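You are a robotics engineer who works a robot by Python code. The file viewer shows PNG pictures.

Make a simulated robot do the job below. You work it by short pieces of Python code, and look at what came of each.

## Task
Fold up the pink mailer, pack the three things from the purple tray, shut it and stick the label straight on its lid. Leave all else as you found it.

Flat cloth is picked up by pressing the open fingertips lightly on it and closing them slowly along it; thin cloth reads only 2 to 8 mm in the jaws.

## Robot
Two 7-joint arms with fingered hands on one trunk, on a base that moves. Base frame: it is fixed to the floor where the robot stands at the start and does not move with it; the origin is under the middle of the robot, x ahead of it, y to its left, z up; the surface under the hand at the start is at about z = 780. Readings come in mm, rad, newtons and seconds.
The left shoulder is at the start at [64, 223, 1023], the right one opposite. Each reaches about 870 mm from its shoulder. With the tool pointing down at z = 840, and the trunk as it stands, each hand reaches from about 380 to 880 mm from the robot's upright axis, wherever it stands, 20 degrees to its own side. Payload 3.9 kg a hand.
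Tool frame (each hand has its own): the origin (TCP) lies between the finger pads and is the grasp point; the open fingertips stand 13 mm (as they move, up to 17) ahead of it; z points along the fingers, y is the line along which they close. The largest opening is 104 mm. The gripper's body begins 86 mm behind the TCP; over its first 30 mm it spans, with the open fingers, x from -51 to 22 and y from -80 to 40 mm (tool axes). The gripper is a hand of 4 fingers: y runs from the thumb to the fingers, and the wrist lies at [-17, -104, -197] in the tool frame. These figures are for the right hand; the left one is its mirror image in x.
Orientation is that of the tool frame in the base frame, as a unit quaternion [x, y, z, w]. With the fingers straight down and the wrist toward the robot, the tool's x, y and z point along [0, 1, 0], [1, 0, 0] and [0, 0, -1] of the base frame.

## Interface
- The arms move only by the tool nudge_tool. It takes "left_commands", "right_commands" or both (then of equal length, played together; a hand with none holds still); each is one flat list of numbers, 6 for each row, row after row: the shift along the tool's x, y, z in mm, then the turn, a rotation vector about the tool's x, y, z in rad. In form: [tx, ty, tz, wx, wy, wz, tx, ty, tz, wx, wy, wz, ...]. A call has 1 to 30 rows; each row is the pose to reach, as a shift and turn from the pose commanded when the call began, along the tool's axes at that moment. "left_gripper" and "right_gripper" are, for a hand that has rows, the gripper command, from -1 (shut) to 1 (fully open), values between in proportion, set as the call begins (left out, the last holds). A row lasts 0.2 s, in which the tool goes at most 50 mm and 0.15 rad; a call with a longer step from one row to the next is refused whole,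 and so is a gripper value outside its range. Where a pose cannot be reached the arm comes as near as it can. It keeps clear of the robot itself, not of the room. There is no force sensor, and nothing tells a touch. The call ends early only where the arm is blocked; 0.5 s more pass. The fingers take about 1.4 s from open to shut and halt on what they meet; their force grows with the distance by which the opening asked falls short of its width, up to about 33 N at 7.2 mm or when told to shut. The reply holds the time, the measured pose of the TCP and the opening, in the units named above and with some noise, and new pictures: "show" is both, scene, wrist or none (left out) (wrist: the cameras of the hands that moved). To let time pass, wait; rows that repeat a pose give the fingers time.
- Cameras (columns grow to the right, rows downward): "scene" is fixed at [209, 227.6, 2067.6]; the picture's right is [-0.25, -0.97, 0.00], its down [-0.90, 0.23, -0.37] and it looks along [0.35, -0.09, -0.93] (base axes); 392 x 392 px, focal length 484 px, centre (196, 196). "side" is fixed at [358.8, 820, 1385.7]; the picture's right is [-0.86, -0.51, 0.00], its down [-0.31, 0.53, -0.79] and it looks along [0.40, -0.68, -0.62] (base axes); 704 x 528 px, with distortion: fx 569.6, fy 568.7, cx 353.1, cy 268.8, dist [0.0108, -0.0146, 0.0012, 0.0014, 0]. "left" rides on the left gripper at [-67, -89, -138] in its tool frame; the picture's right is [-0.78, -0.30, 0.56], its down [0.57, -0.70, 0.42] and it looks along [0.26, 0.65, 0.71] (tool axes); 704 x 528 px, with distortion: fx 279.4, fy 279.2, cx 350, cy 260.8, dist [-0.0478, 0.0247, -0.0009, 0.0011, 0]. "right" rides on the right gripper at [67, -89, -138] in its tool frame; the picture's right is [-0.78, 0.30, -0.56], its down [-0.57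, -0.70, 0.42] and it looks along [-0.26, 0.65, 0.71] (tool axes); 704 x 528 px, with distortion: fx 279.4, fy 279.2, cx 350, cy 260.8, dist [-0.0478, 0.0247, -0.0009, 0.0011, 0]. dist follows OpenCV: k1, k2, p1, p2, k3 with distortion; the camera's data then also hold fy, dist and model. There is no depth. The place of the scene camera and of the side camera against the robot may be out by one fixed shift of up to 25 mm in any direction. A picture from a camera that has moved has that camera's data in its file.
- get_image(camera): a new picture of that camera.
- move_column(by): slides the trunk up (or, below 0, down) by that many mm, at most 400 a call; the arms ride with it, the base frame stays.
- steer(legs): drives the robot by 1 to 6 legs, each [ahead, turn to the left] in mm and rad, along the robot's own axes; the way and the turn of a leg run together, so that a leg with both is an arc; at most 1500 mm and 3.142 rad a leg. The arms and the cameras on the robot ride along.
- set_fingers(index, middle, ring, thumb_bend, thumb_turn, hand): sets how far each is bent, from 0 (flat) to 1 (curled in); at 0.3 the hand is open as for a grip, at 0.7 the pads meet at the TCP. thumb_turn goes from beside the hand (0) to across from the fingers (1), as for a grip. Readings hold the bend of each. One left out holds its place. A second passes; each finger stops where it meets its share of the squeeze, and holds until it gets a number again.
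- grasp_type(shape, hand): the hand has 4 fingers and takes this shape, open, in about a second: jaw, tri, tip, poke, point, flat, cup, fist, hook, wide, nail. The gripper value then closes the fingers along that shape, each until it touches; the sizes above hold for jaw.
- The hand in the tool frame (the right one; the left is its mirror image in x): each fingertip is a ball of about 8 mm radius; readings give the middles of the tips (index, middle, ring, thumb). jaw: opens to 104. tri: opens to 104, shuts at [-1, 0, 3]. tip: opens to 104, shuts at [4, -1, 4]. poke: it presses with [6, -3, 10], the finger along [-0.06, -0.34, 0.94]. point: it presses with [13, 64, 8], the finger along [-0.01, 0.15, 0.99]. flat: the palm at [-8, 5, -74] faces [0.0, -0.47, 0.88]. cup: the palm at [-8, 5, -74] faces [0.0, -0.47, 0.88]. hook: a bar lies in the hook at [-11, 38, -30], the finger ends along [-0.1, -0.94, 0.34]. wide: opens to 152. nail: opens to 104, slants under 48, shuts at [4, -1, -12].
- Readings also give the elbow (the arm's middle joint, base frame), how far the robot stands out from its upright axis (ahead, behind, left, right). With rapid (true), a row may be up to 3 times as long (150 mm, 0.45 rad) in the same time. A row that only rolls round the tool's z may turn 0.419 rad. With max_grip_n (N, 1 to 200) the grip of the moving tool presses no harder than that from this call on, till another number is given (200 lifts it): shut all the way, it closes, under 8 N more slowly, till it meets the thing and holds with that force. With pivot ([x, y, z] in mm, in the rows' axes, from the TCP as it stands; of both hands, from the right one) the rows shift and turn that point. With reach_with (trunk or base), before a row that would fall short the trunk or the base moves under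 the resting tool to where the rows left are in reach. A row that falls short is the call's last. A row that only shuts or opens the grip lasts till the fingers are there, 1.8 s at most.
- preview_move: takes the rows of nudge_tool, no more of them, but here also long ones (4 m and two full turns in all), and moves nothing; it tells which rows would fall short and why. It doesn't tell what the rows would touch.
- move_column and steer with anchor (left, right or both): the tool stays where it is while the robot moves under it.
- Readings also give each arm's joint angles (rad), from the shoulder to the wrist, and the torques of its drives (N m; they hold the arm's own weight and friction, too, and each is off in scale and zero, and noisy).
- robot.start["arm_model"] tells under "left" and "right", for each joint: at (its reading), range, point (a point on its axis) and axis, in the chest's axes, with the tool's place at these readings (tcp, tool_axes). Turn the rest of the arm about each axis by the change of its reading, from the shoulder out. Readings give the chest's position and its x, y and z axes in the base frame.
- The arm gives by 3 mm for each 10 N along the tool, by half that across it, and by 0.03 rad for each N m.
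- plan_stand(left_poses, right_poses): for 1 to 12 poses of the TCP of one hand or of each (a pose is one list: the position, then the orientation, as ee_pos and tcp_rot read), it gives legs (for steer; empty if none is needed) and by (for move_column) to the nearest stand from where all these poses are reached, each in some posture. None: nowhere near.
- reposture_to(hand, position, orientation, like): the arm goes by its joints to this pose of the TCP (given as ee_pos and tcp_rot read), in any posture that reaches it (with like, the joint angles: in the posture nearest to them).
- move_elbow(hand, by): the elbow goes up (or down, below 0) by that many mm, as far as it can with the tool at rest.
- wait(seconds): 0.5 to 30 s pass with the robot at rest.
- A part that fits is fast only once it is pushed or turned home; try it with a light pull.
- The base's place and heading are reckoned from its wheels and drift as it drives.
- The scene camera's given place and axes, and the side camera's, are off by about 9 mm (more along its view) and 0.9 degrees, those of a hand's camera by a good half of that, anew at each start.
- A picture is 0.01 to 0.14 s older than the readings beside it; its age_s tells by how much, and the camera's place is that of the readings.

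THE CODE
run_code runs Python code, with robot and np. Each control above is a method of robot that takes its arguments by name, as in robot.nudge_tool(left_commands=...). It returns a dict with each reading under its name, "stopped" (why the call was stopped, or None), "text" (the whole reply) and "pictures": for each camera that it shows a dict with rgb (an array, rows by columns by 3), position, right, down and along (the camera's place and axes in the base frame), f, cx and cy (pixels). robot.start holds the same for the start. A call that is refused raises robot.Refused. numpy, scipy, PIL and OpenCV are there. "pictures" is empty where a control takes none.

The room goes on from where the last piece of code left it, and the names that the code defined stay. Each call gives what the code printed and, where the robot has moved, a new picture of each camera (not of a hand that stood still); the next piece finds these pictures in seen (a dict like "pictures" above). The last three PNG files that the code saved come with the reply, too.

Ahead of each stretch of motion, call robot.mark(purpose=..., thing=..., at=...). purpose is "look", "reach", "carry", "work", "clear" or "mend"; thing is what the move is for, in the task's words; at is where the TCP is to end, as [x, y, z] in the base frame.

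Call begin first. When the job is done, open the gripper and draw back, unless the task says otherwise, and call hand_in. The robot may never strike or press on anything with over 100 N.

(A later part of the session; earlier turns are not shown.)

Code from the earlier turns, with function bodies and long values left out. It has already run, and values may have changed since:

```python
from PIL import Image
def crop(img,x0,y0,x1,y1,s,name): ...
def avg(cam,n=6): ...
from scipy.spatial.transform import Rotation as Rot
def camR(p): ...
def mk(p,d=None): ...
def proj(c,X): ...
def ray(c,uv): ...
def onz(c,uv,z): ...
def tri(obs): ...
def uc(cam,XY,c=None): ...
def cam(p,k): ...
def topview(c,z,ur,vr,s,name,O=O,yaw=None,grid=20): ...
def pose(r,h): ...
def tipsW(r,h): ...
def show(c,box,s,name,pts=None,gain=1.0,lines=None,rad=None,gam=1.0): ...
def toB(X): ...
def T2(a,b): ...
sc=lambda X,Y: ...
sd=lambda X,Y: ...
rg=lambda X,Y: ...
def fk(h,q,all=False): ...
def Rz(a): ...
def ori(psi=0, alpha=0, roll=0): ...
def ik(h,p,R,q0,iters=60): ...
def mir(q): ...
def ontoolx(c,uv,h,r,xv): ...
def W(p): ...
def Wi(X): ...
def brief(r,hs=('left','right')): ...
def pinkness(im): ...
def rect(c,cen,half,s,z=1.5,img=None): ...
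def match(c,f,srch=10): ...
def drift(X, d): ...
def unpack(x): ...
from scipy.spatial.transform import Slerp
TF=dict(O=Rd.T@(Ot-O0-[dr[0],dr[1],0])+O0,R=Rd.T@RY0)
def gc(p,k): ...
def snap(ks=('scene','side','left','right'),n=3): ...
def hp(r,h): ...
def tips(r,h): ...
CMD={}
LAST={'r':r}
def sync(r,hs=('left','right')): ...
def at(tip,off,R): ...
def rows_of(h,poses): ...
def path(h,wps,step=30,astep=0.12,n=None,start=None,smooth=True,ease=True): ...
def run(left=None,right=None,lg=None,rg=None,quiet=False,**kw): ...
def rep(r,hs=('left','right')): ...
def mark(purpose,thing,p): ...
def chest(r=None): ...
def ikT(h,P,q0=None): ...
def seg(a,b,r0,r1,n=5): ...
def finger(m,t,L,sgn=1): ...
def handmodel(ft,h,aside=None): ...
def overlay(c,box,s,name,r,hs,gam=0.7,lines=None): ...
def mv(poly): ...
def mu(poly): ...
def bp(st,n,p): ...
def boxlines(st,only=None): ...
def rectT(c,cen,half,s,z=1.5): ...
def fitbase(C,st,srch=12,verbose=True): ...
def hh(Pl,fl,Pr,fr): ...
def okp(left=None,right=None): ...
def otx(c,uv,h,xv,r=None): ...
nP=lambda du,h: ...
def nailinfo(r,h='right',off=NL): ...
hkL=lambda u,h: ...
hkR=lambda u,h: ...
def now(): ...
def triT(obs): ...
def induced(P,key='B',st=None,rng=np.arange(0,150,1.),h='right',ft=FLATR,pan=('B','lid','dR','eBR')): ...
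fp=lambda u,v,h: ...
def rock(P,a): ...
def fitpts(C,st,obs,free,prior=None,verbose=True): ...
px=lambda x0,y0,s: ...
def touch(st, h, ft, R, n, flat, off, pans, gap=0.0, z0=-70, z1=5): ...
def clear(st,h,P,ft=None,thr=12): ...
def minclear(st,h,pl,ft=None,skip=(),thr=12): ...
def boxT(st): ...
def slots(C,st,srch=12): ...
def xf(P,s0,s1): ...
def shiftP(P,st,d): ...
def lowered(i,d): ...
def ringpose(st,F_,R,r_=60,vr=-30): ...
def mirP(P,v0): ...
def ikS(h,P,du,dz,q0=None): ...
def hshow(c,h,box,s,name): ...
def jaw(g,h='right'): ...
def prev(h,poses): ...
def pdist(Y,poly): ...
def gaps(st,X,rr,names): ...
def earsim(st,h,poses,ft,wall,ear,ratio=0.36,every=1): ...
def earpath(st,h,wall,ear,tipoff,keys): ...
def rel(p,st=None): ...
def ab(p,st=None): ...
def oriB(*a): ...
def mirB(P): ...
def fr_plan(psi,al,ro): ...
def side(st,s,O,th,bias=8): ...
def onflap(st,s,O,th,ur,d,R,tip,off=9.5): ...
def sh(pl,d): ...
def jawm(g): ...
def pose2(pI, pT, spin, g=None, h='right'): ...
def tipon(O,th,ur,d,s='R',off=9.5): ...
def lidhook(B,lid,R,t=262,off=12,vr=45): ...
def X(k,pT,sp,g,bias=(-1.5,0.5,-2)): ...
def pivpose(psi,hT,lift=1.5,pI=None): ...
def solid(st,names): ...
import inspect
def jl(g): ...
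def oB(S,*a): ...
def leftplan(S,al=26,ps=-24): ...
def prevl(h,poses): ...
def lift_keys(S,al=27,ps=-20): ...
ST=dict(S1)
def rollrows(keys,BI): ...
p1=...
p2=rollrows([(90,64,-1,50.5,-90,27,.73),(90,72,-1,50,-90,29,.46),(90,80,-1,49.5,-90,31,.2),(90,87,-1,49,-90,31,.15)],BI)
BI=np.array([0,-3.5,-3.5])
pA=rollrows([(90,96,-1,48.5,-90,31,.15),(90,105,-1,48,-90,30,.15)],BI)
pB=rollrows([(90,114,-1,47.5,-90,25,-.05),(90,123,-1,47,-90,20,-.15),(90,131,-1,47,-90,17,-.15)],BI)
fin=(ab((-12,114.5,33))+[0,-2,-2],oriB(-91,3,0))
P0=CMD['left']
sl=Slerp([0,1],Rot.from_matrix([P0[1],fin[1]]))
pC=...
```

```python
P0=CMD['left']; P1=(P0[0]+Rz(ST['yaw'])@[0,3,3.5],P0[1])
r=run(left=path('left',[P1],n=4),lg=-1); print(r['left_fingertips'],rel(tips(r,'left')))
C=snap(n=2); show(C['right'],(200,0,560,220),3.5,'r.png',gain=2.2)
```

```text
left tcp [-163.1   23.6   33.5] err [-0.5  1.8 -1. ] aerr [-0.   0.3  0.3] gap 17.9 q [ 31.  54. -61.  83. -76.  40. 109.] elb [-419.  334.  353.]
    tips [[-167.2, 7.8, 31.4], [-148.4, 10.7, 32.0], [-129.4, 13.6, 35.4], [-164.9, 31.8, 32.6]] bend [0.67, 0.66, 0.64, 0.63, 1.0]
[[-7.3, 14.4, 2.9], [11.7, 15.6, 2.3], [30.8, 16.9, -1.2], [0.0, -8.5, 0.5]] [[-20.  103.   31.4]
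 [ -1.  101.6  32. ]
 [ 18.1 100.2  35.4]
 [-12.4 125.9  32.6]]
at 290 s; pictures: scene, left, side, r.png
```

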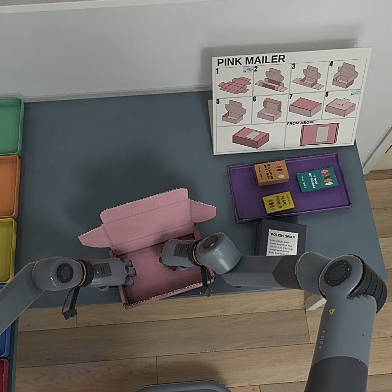

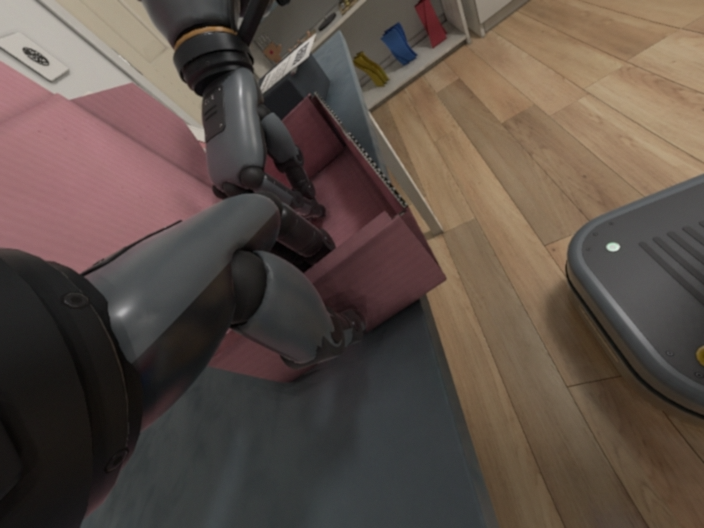

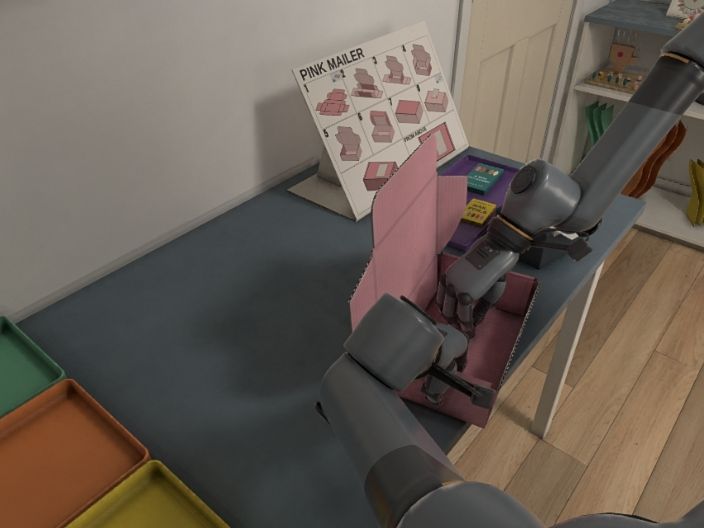

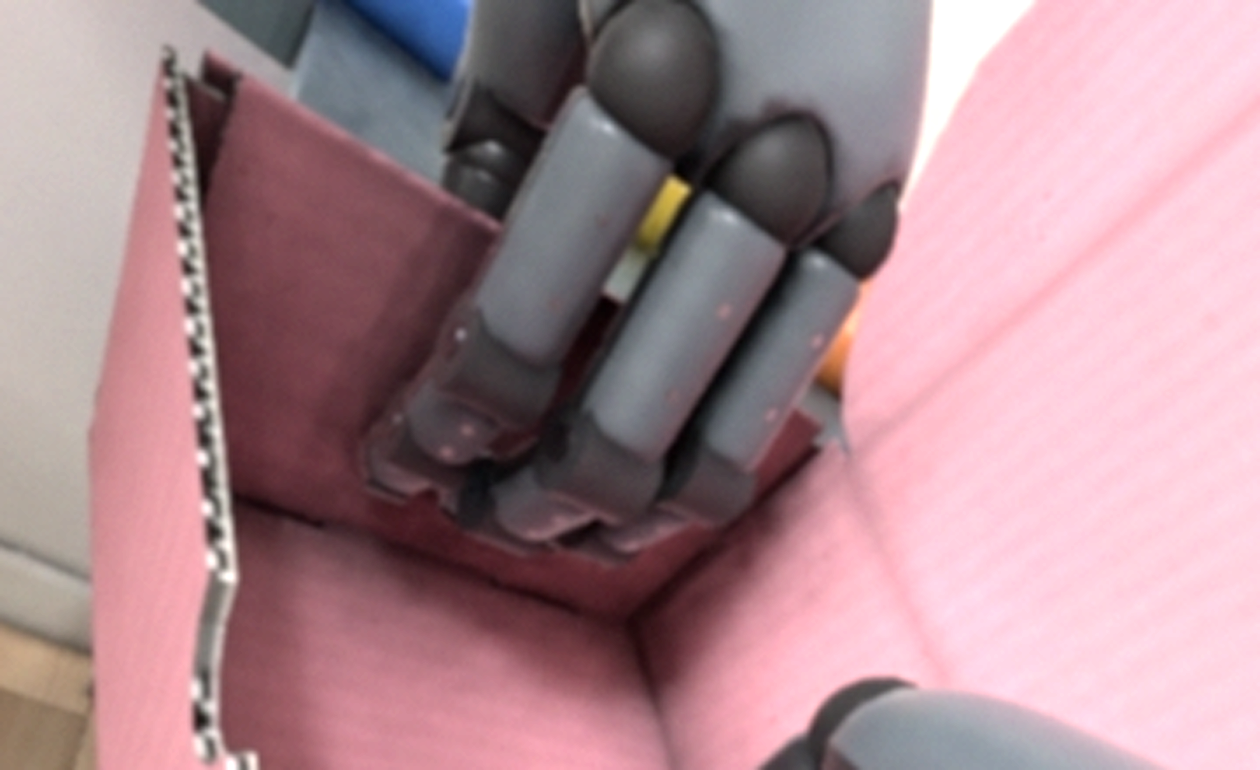

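```python
C0=snap(n=4)
P0=CMD['left']; P1=(P0[0]+[0,0,-10.5],P0[1])
mark('work','pink mailer: press the left inner wall down into its slots',P1[0])
r=run(left=path('left',[P1],n=4)); print(r['left_fingertips'],rel(tips(r,'left')))
C=snap(n=4)
a=show(C0['right'],(230,0,450,200),3.2,None,gain=2.3); b=show(C['right'],(230,0,450,200),3.2,None,gain=2.3)
Image.fromarray(np.hstack([a,b])).save('a.png')
a=show(C0['left'],(280,180,470,370),3.7,None,gain=1.8); b=show(C['left'],(280,180,470,370),3.7,None,gain=1.8)
Image.fromarray(np.hstack([a,b])).save('b.png')
```

```text
left tcp [-162.5   23.2   33.3] err [0.1 1.4 9.3] aerr [-0.4 -0.1  0.2] gap 9.1 q [ 30.  53. -61.  82. -75.  40. 108.] elb [-417.  335.  351.]
    tips [[-167.5, 9.0, 31.6], [-149.0, 14.0, 30.4], [-129.3, 16.8, 35.1], [-163.9, 31.0, 32.0]] bend [0.68, 0.68, 0.67, 0.68, 1.0]
[[-7.8, 12.7, 2.5], [11.3, 11.6, 3.6], [31.2, 13.3, -1.0], [0.3, -8.0, 0.8]] [[-20.  104.2  31.6]
 [ -0.9 105.   30.4]
 [ 19.  103.2  35.1]
 [-11.6 124.8  32. ]]
at 291 s; pictures: scene, left, side, a.png, b.png
```

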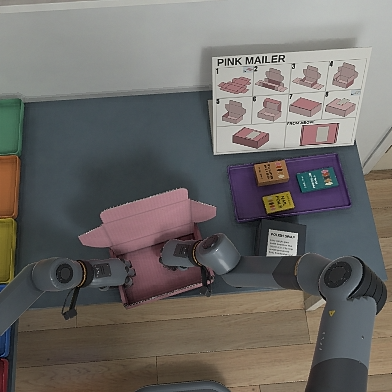

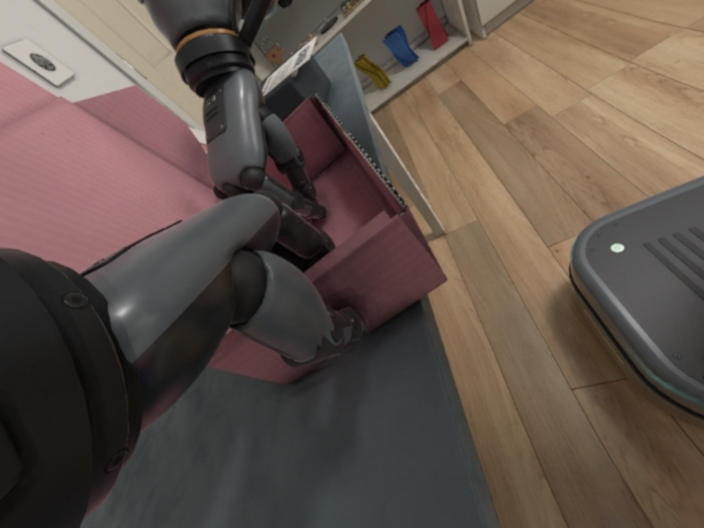

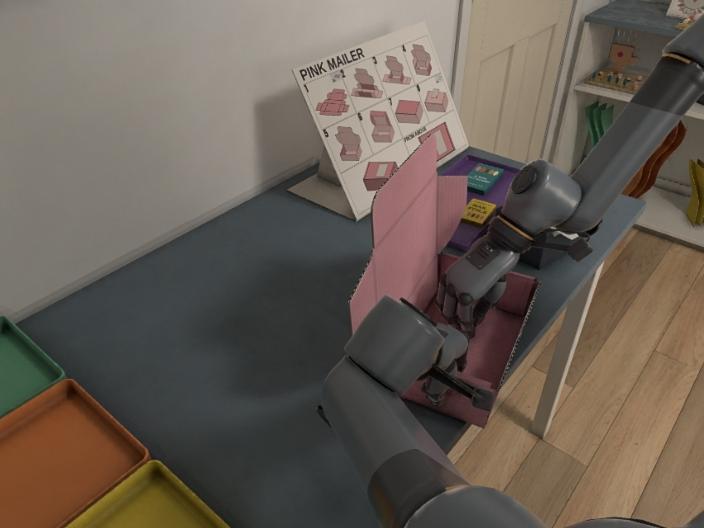

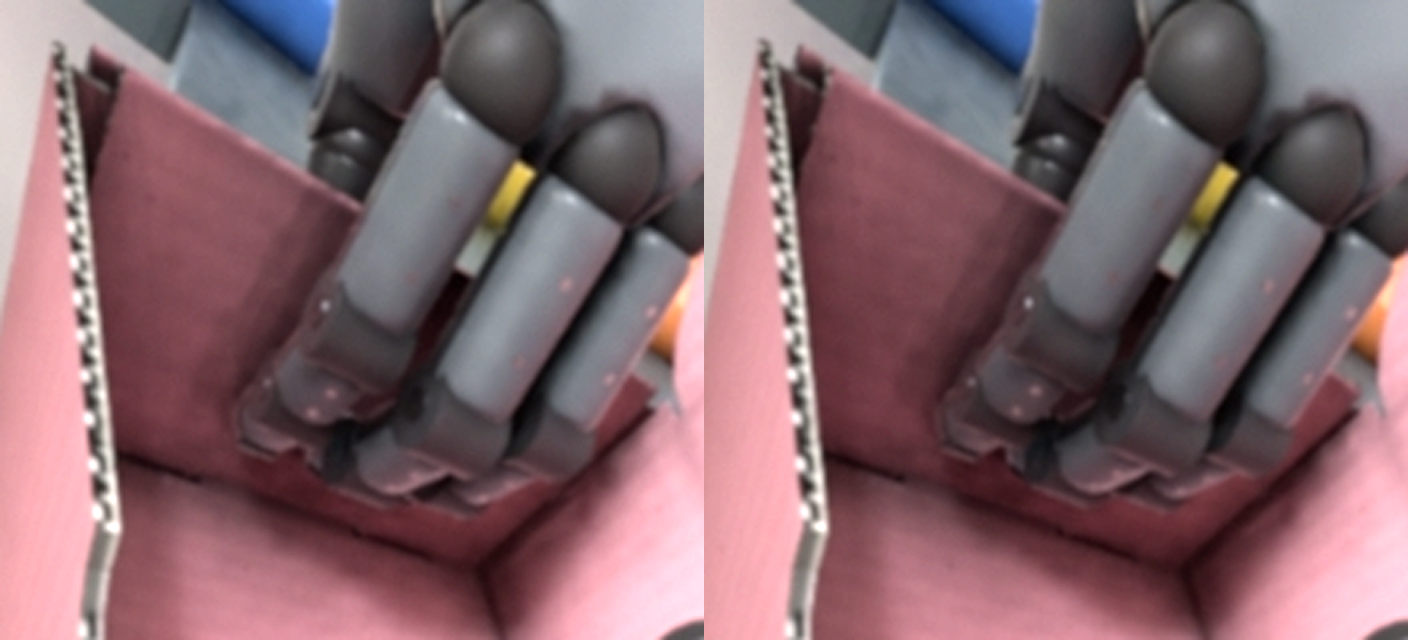

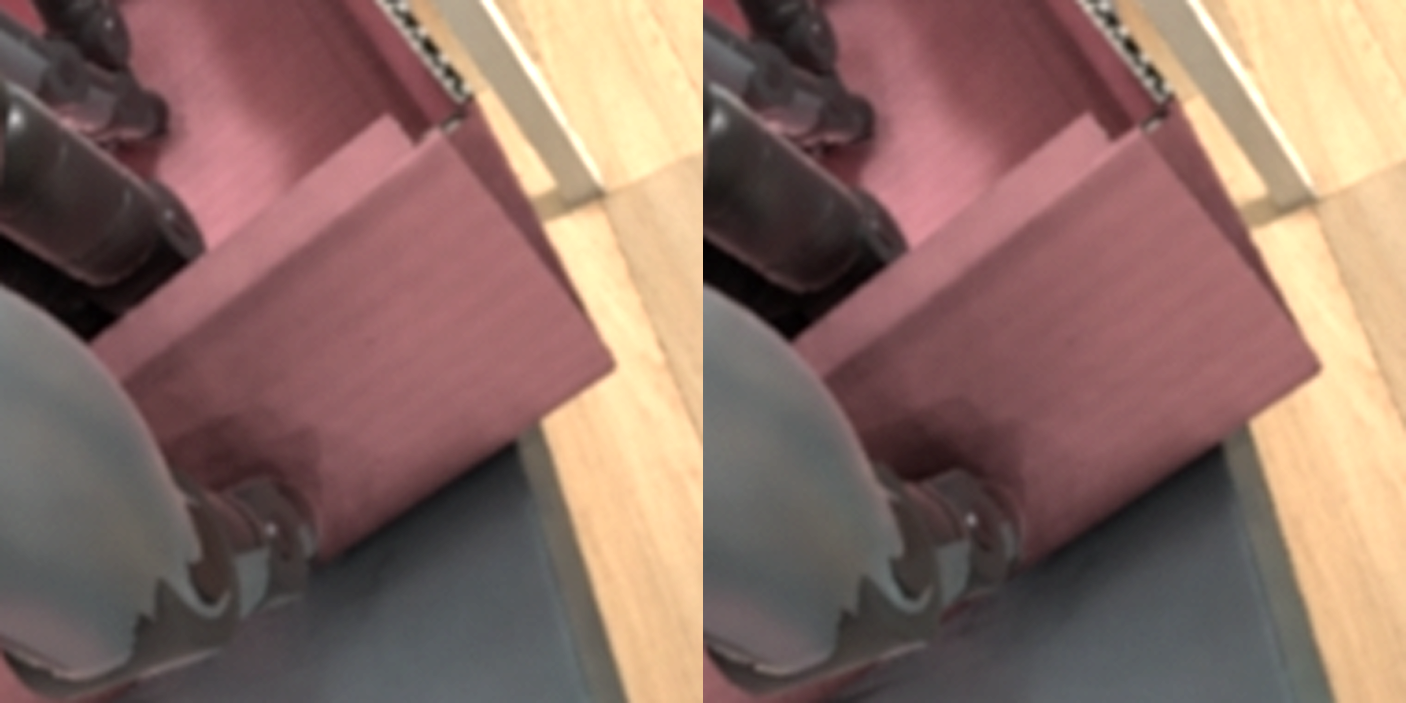

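```python
C=snap(n=10)
S1=side(dict(ST,eFL=90,eBL=90,F=86),'L',90,180)
def ov(c,box,s,gain):
    return show(c,box,s,None,gain=gain)
a=ov(C['left'],(350,190,430,260),9,1.8); b=ov(C['right'],(235,0,315,70),9,2.2)
Image.fromarray(np.hstack([a,b])).save('a.png')
show(C['right'],(255,125,395,190),10,'b.png',gain=2.6)
for T in (90,80,70,60):
    S=dict(S1,tL=T,iL=180-T)
    pa=bp(S,'oL',(-76,192,0)); pb=bp(S,'iL',(-72,199,0))
    print(T,[(k,((proj(C[k],pa)[0]-o)*9).round(),((proj(C[k],pb)[0]-proj(C[k],pa)[0])*9).round()) for k,o in (('left',[350,190]),('right',[235,0]))])
print(rel(C['left']['t']),rel(C['right']['t']))
```

```text
90 [('left', array([475., 232.]), array([-108.,  -25.])), ('right', array([220., 112.]), array([ 75., 106.]))]
80 [('left', array([475., 232.]), array([-117.,  -36.])), ('right', array([220., 112.]), array([83., 84.]))]
70 [('left', array([475., 232.]), array([-125.,  -45.])), ('right', array([220., 112.]), array([90., 60.]))]
60 [('left', array([475., 232.]), array([-131.,  -52.])), ('right', array([220., 112.]), array([96., 35.]))]
[-77.7 220.3 172. ] [-114.   -67.2  146.9]
at 291 s; pictures: a.png, b.png
```

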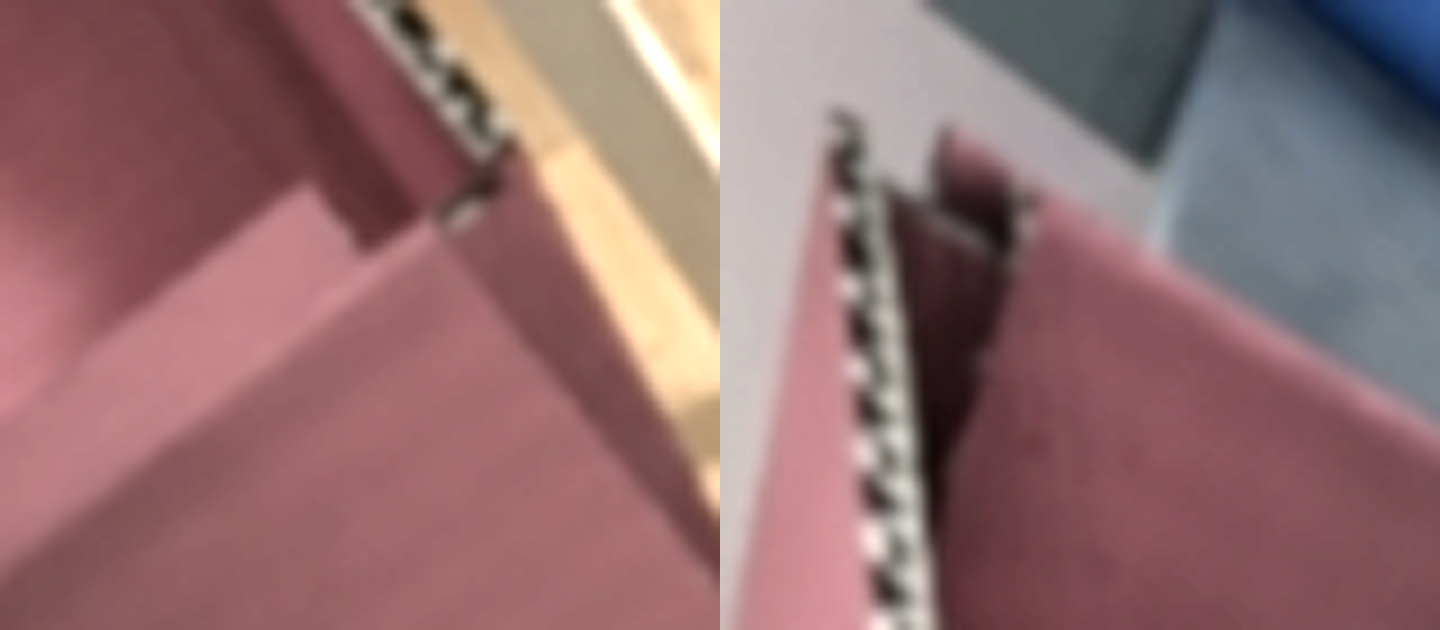

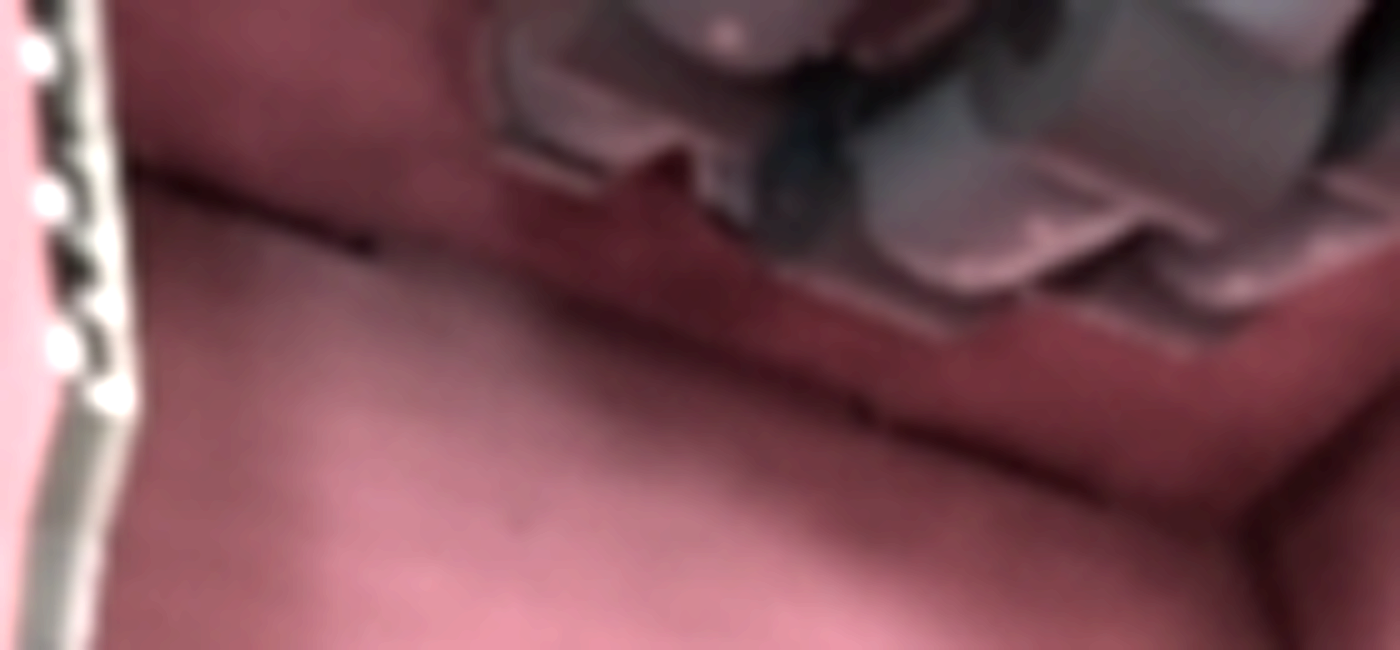

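```python
ST=dict(ST,oL=90,tL=78,iL=102,eFL=90,eBL=90,F=86,B=85,tR=78,iR=102,oR=90)
r1=(ab((-14,-40,70)),oriB(48,1,0)); r2=(ab((-32,-85,135)),oriB(30,3,0)); r3=(np.array([-125,-290,170.]),ori(10,3,0)); r4=(np.array([-105,-370,170.]),ori(0,3,0))
pr_=path('right',[r1,r2,r3,r4],step=36)
pl_=path('left',[(CMD['left'][0]+[0,0,8],CMD['left'][1])],n=3)
print(len(pr_),minclear(ST,'right',pr_[1:],jaw(-1),thr=25),min(hh(CMD['left'],jl(-.85),P,jaw(-1)) for P in pr_))
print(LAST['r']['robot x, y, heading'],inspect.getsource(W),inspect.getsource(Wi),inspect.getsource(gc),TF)
print(okp(left=pl_,right=pr_))
```

```text
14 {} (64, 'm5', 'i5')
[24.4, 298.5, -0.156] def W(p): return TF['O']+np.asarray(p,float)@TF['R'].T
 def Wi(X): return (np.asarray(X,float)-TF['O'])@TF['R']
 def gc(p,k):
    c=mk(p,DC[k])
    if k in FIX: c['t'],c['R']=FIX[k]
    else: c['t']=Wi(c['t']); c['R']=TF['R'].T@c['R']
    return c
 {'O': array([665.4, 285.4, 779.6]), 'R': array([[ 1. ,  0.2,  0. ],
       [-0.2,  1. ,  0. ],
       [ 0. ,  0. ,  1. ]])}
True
at 291 s; pictures: scene, side
```

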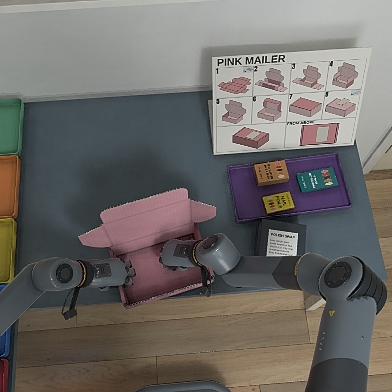

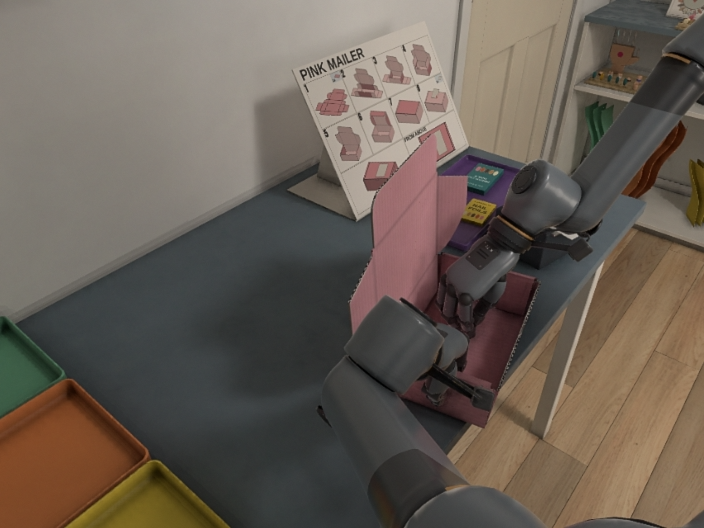

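```python
mark('reach','first thing in the purple tray',r4[0])
r=run(left=pl_,right=pr_)
print(r['stands out'],Wi(np.r_[r['robot x, y, heading'][:2],0]))
C=snap(n=4)
for hz in (-500,-560,-620): print(hz,onz(C['scene'],(180,381),hz))
show(C['right'],(0,0,704,528),1.6,'r.png',gain=1.3); show(C['scene'],(210,140,370,300),6,'c.png',gain=1.3)
```

```text
left tcp [-161.3   24.4   33.8] err [1.3 2.6 1.8] aerr [-0.3  0.3  0.2] gap 7.7 q [ 31.  54. -61.  83. -76.  40. 108.] elb [-420.  338.  356.]
    tips [[-166.3, 10.2, 32.1], [-147.8, 15.2, 30.8], [-128.2, 19.1, 34.3], [-162.3, 30.7, 32.6]] bend [0.67, 0.67, 0.67, 0.68, 1.0]
right tcp [-105.2 -373.   169.8] err [-0.2 -3.  -0.2] aerr [ 0.1 -0.2  0.2] gap 0.0 q [  72.   90. -111.  124.   15.  -37.   98.] elb [-438. -582.  554.]
    tips [[-102.2, -365.6, 166.6], [-101.8, -384.0, 165.8], [-100.0, -403.1, 169.5], [-106.4, -374.8, 169.3]] bend [0.71, 0.71, 0.71, 0.74, 1.0]
[571.0, 236.0, 500.0, 567.0] [-634.5  -92.3 -779.6]
-500 [-399.4 -103.3 -500. ]
-560 [-398.1 -101.9 -560. ]
-620 [-396.8 -100.6 -620. ]
at 296 s; pictures: scene, right, side, r.png, c.png
```

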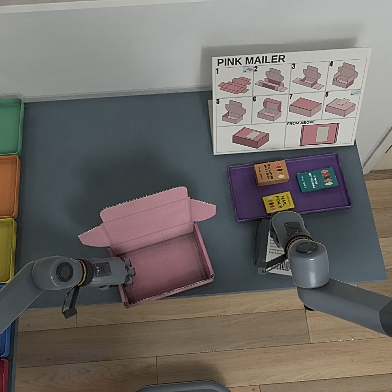

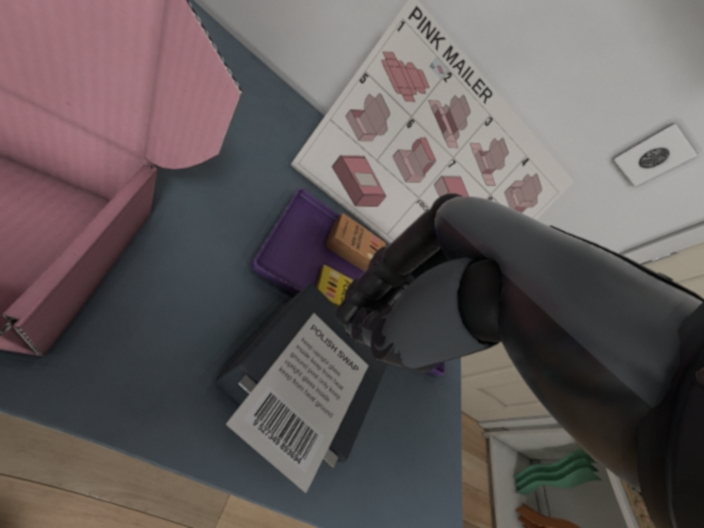

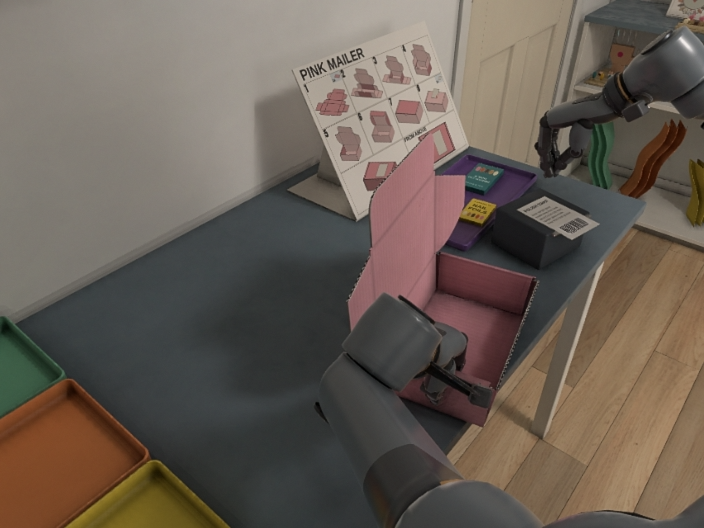

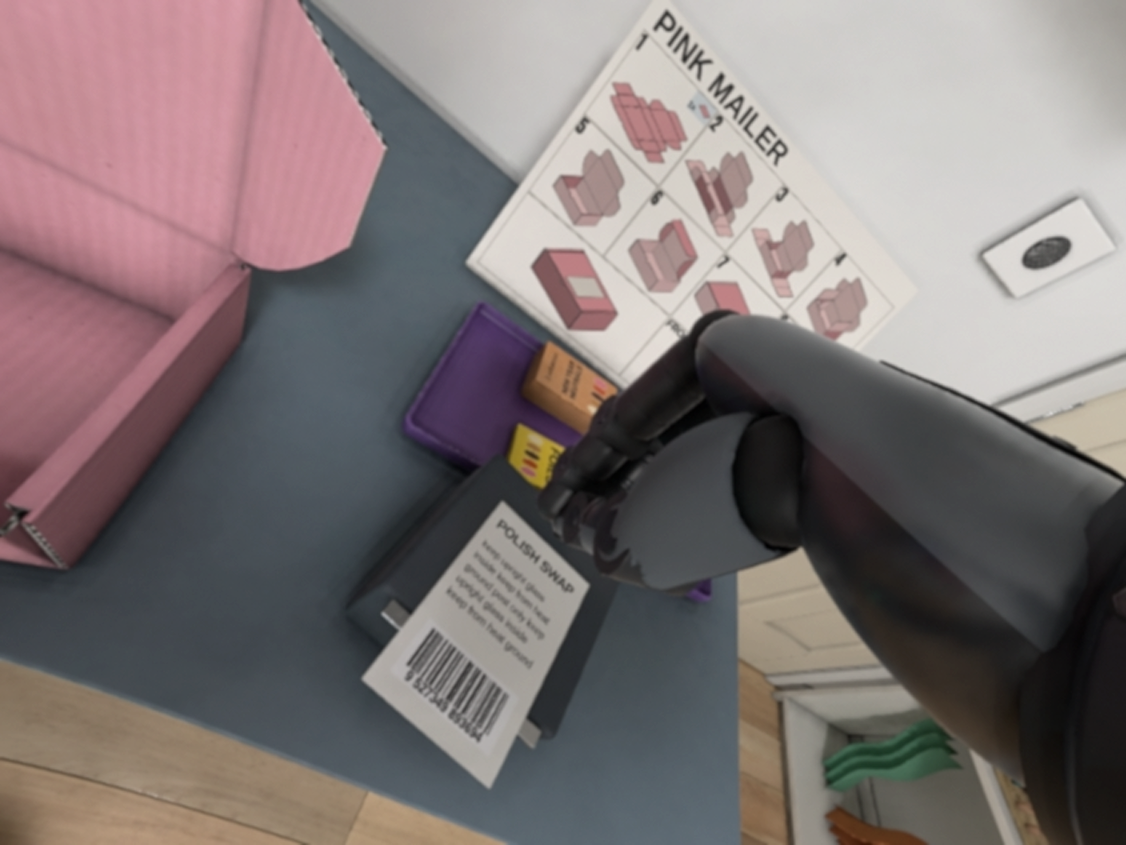

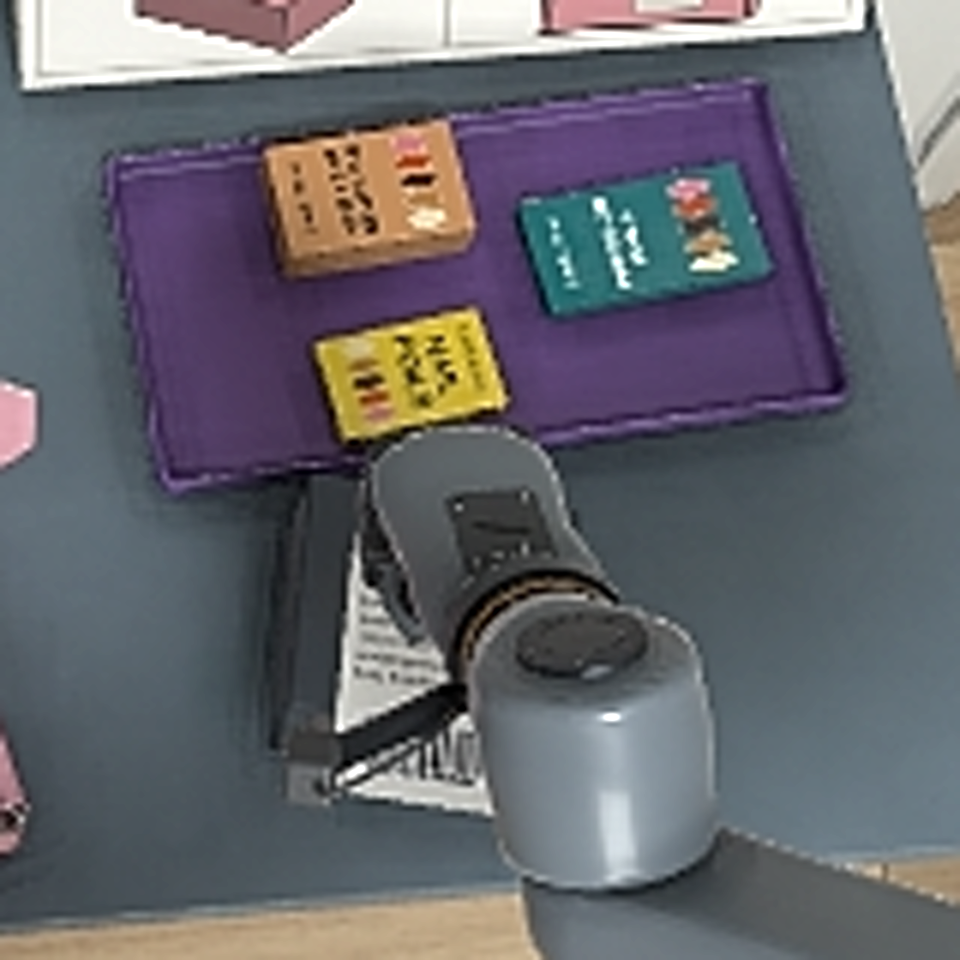

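```python
CL=snap(n=8)
show(CL['right'],(200,260,420,510),4.4,'r.png',gain=1.6); show(CL['side'],(440,145,610,280),7,'s.png',gain=1.6)
```

```text
at 301 s; pictures: r.png, s.png
```

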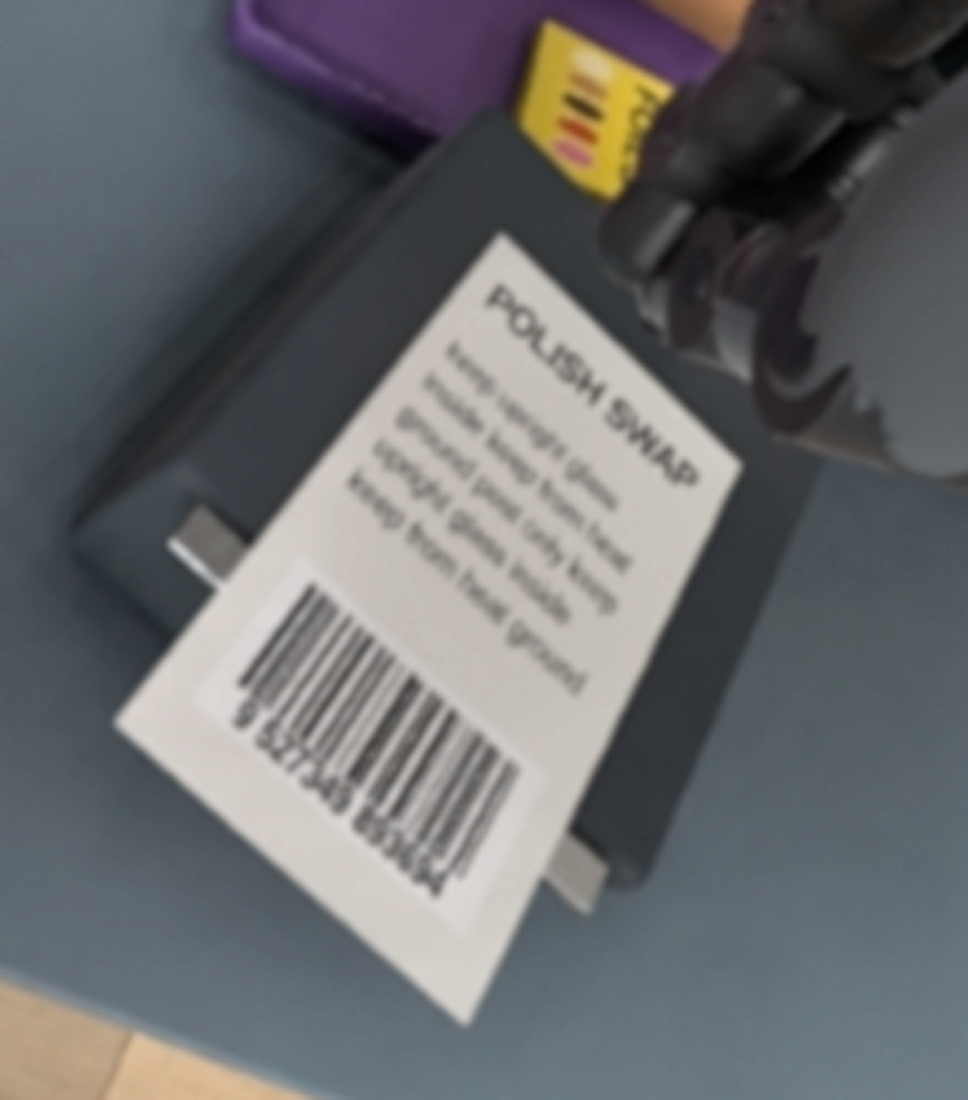

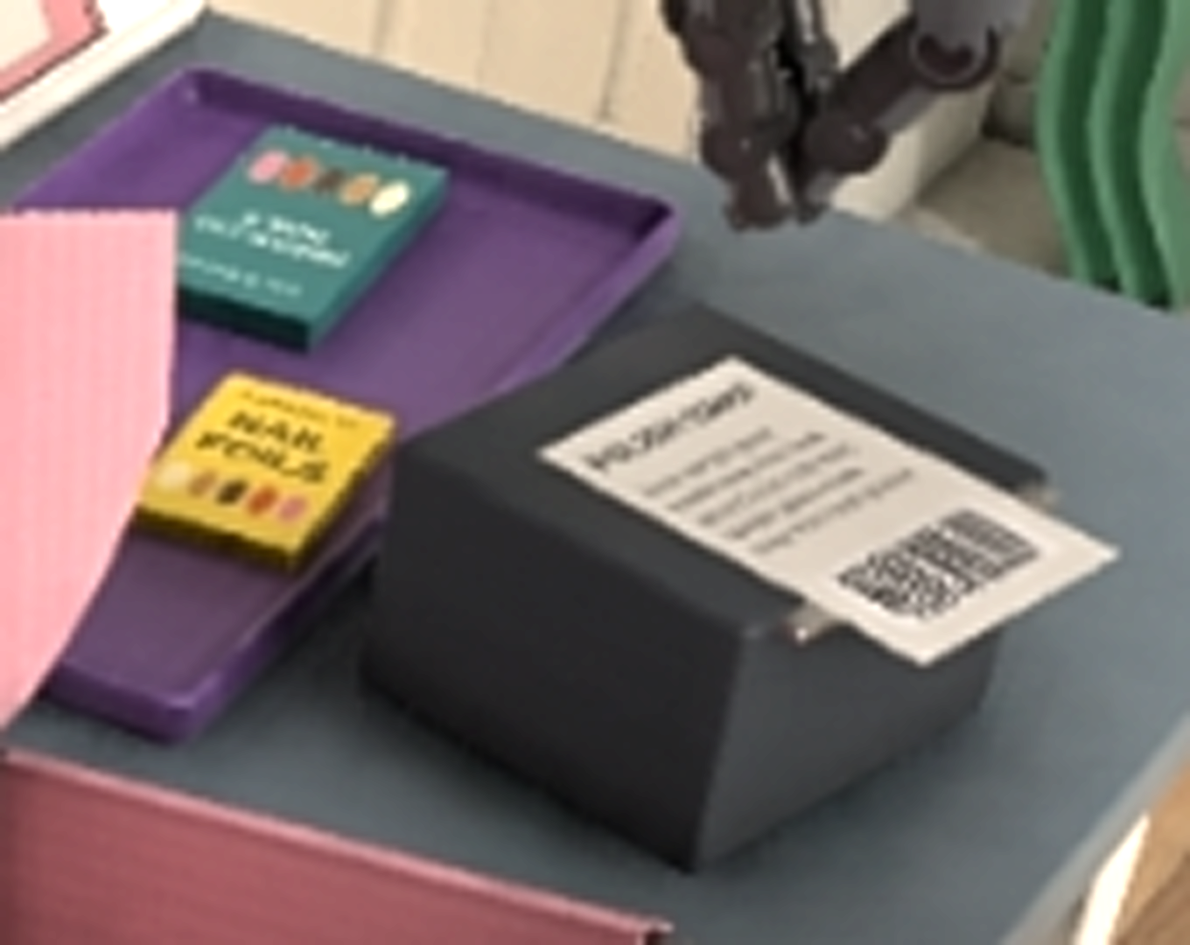

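```python
pr=px(200,260,4.4); ps=px(440,145,7); pc_=px(210,140,6)
LAB={}
for n,a,b in [('nl',(113,722),(922,665)),('nr',(467,1026),(1119,553)),('fl',(503,232),(537,455)),('fr',(744,466),(733,355)),('barL',(168,542),(790,632)),('barR',(590,912),(1060,497)),('prNL',(178,465),(745,628)),('prFL',(495,105),(400,440)),('prNLb',(75,535),(695,868))]:
    X=tri([(CL['right'],pr(*a)),(CL['side'],ps(*b))]); LAB[n]=X[0] if isinstance(X,tuple) else X; print(n,X)
for n,b in [('prFR',(705,303)),('prNR',(1045,472))]: print(n,onz(CL['side'],ps(*b),72))
print('prFLb',onz(CL['side'],ps(362,675),-1.5))
for n,a,b in [('yNL',(343,441),(297,548)),('yNR',(507,402),(396,417)),('yFR',(474,307),(229,374)),('tNL',(553,315),(313,322)),('tNR',(773,270),(449,170)),('tFR',(737,161),(274,126)),('trayNL',(165,487),(195,705)),('trayNR',(848,400),(680,210)),('trayFR',(762,82),(185,68))]:
    print(n,tri([(CL['scene'],pc_(*a)),(CL['side'],ps(*b))]))
for n,b in [('y bottom',(295,568)),('t bottom',(310,348))]: print(n,onz(CL['side'],ps(*b),1))
```

```text
nl (array([-168.2, -349.8,   73. ]), [2.5, 0.9])
nr (array([-185.4, -425.4,   72.5]), [2.3, 0.8])
fl (array([ -56.9, -375.3,   75.4]), [2.1, 1.1])
fr (array([ -74.2, -450.2,   75.9]), [1.4, 0.7])
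barL (array([-140.2, -343.6,   72.8]), [0.1, 0.0])
barR (array([-163.9, -443.6,   71. ]), [2.2, 0.9])
prNL (array([-130. , -338.8,   72.9]), [1.8, 0.8])
prFL (array([ -27.1, -361.6,   74. ]), [1.0, 0.6])
prNLb (array([-131.4, -338.5,    2.1]), [2.3, 1.1])
prFR [ -55.9 -476.4   72. ]
prNR [-158.3 -451.2   72. ]
prFLb [ -27.2 -365.    -1.5]
yNL (array([   8. , -388.4,   12.3]), [0.1, 0.1])
yNR (array([  21.9, -468.6,   10.5]), [0.1, 0.2])
yFR (array([  71.5, -460.6,    9.7]), [0.2, 0.2])
tNL (array([  64. , -496.5,   13.1]), [0.2, 0.2])
tNR (array([  78.6, -605.6,   13.5]), [0.0, 0.0])
tFR (array([ 137.3, -599.6,   12.2]), [0.1, 0.1])
trayNL (array([ -10.4, -302.5,   16.3]), [0.4, 0.6])
trayNR (array([  11.3, -628.5,   12.3]), [0.3, 0.5])
trayFR (array([ 181.1, -620.4,   10.1]), [0.3, 0.4])
y bottom [  10.7 -395.4    1. ]
t bottom [  66.8 -502.     1. ]
at 301 s; pictures: none, as the robot has not moved
```

```python
def basepose(r):
    x,y,hd=r['robot x, y, heading']; return np.array([x,y,0.]),Rot.from_euler('z',hd).as_matrix()
def ride(r0,r1,hs=('left','right')):
    # the commanded poses ride along with the chest
    def ch(r): return Wi(np.array(r['chest position'])),TF['R'].T@np.array(r['chest axes']).T
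    (c0,R0),(c1,R1)=ch(r0),ch(r1); D=R1@R0.T
    for h in hs: CMD[h]=(c1+D@(CMD[h][0]-c0),D@CMD[h][1])
    LAST['r']=r1
r0=LAST['r']
mark('carry','pink mailer: back from the table edge, and the tray in reach',CMD['left'][0]+[100,0,0])
r=robot.steer(legs=[[100,0]]); print(r['stopped'],r['robot x, y, heading'],r['chest position'])
ride(r0,r); rep(r)
C=snap(n=4); ST=dict(ST,u=ST['u']+100)
S1=fitbase(C,ST,10)
a=show(C['right'],(0,0,704,528),1,None,lines=boxlines(ST),gain=1.3); b=show(C['side'],(0,0,704,528),1,None,lines=boxlines(ST),gain=1.3)
Image.fromarray(np.hstack([a,b])).save('w.png')
```

```text
None [119.7, 277.2, -0.155] [122.8, 281.1, 1281.2]
left tcp [-62.4  27.2  33.1] err [0.2 2.8 0.9] aerr [-0.1  0.2  0.1] gap 8.0 q [ 31.  54. -61.  83. -76.  41. 108.] elb [-319.  334.  351.]
    tips [[-68.1, 13.6, 29.6], [-48.9, 18.0, 30.1], [-30.7, 22.6, 35.1], [-64.5, 32.7, 32.0]] bend [0.67, 0.68, 0.68, 0.68, 1.0]
right tcp [  -4.2 -370.3  170.6] err [-0.5 -3.1  0.5] aerr [ 0.  -0.1  0.2] gap 0.0 q [  72.   90. -111.  124.   15.  -37.   98.] elb [-337. -577.  552.]
    tips [[-1.2, -362.8, 167.4], [-0.8, -381.2, 166.6], [1.2, -400.3, 170.4], [-5.3, -372.1, 170.1]] bend [0.71, 0.71, 0.71, 0.74, 1.0]
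few slots []
at 304 s; pictures: scene, right, left, side, w.png
```

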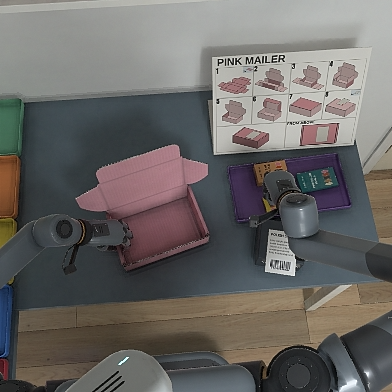

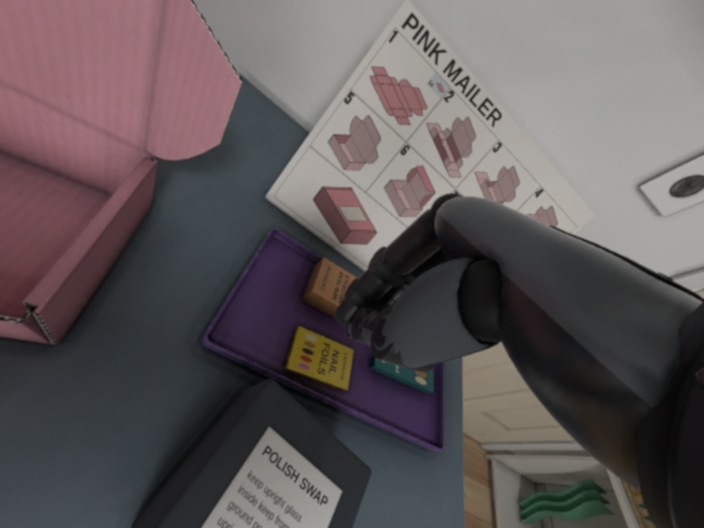

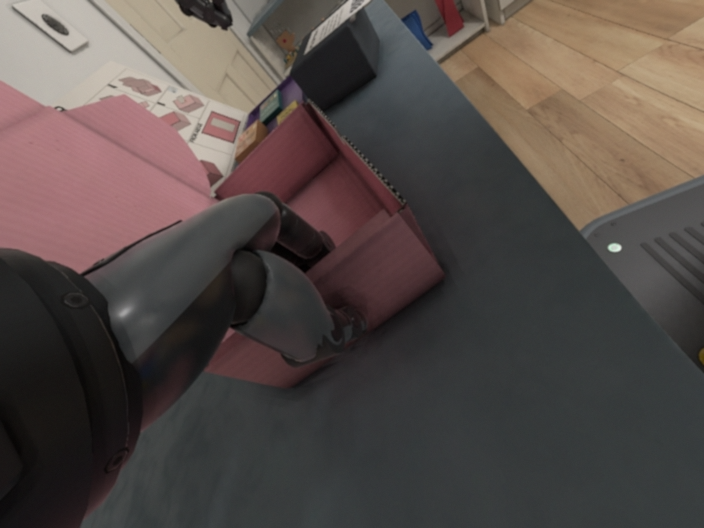

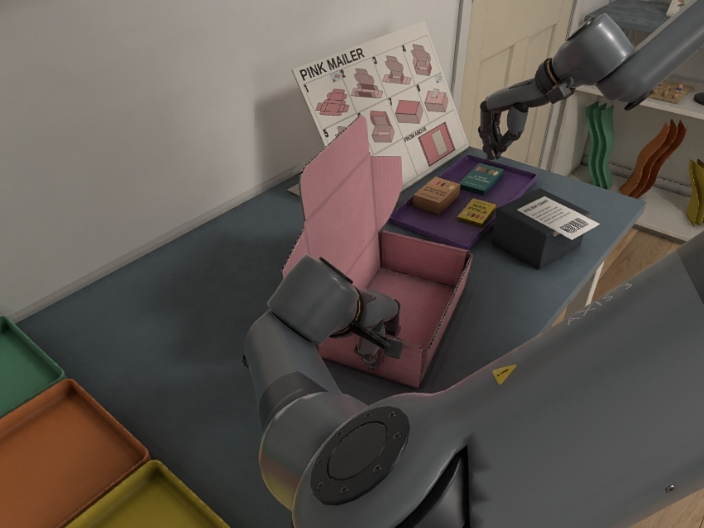

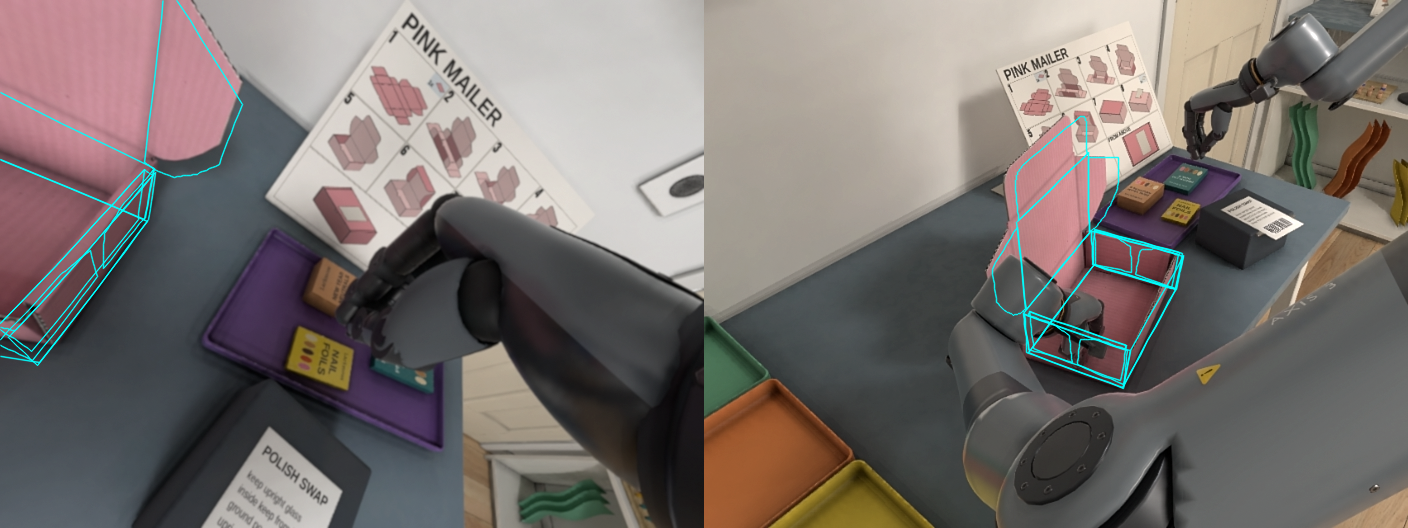

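```python
C=snap(n=6); CI=C
show(C['right'],(240,230,460,500),4.4,'r.png',gain=1.7); show(C['side'],(385,145,545,255),7.5,'s.png',gain=1.6)
```

```text
at 308 s; pictures: r.png, s.png
```

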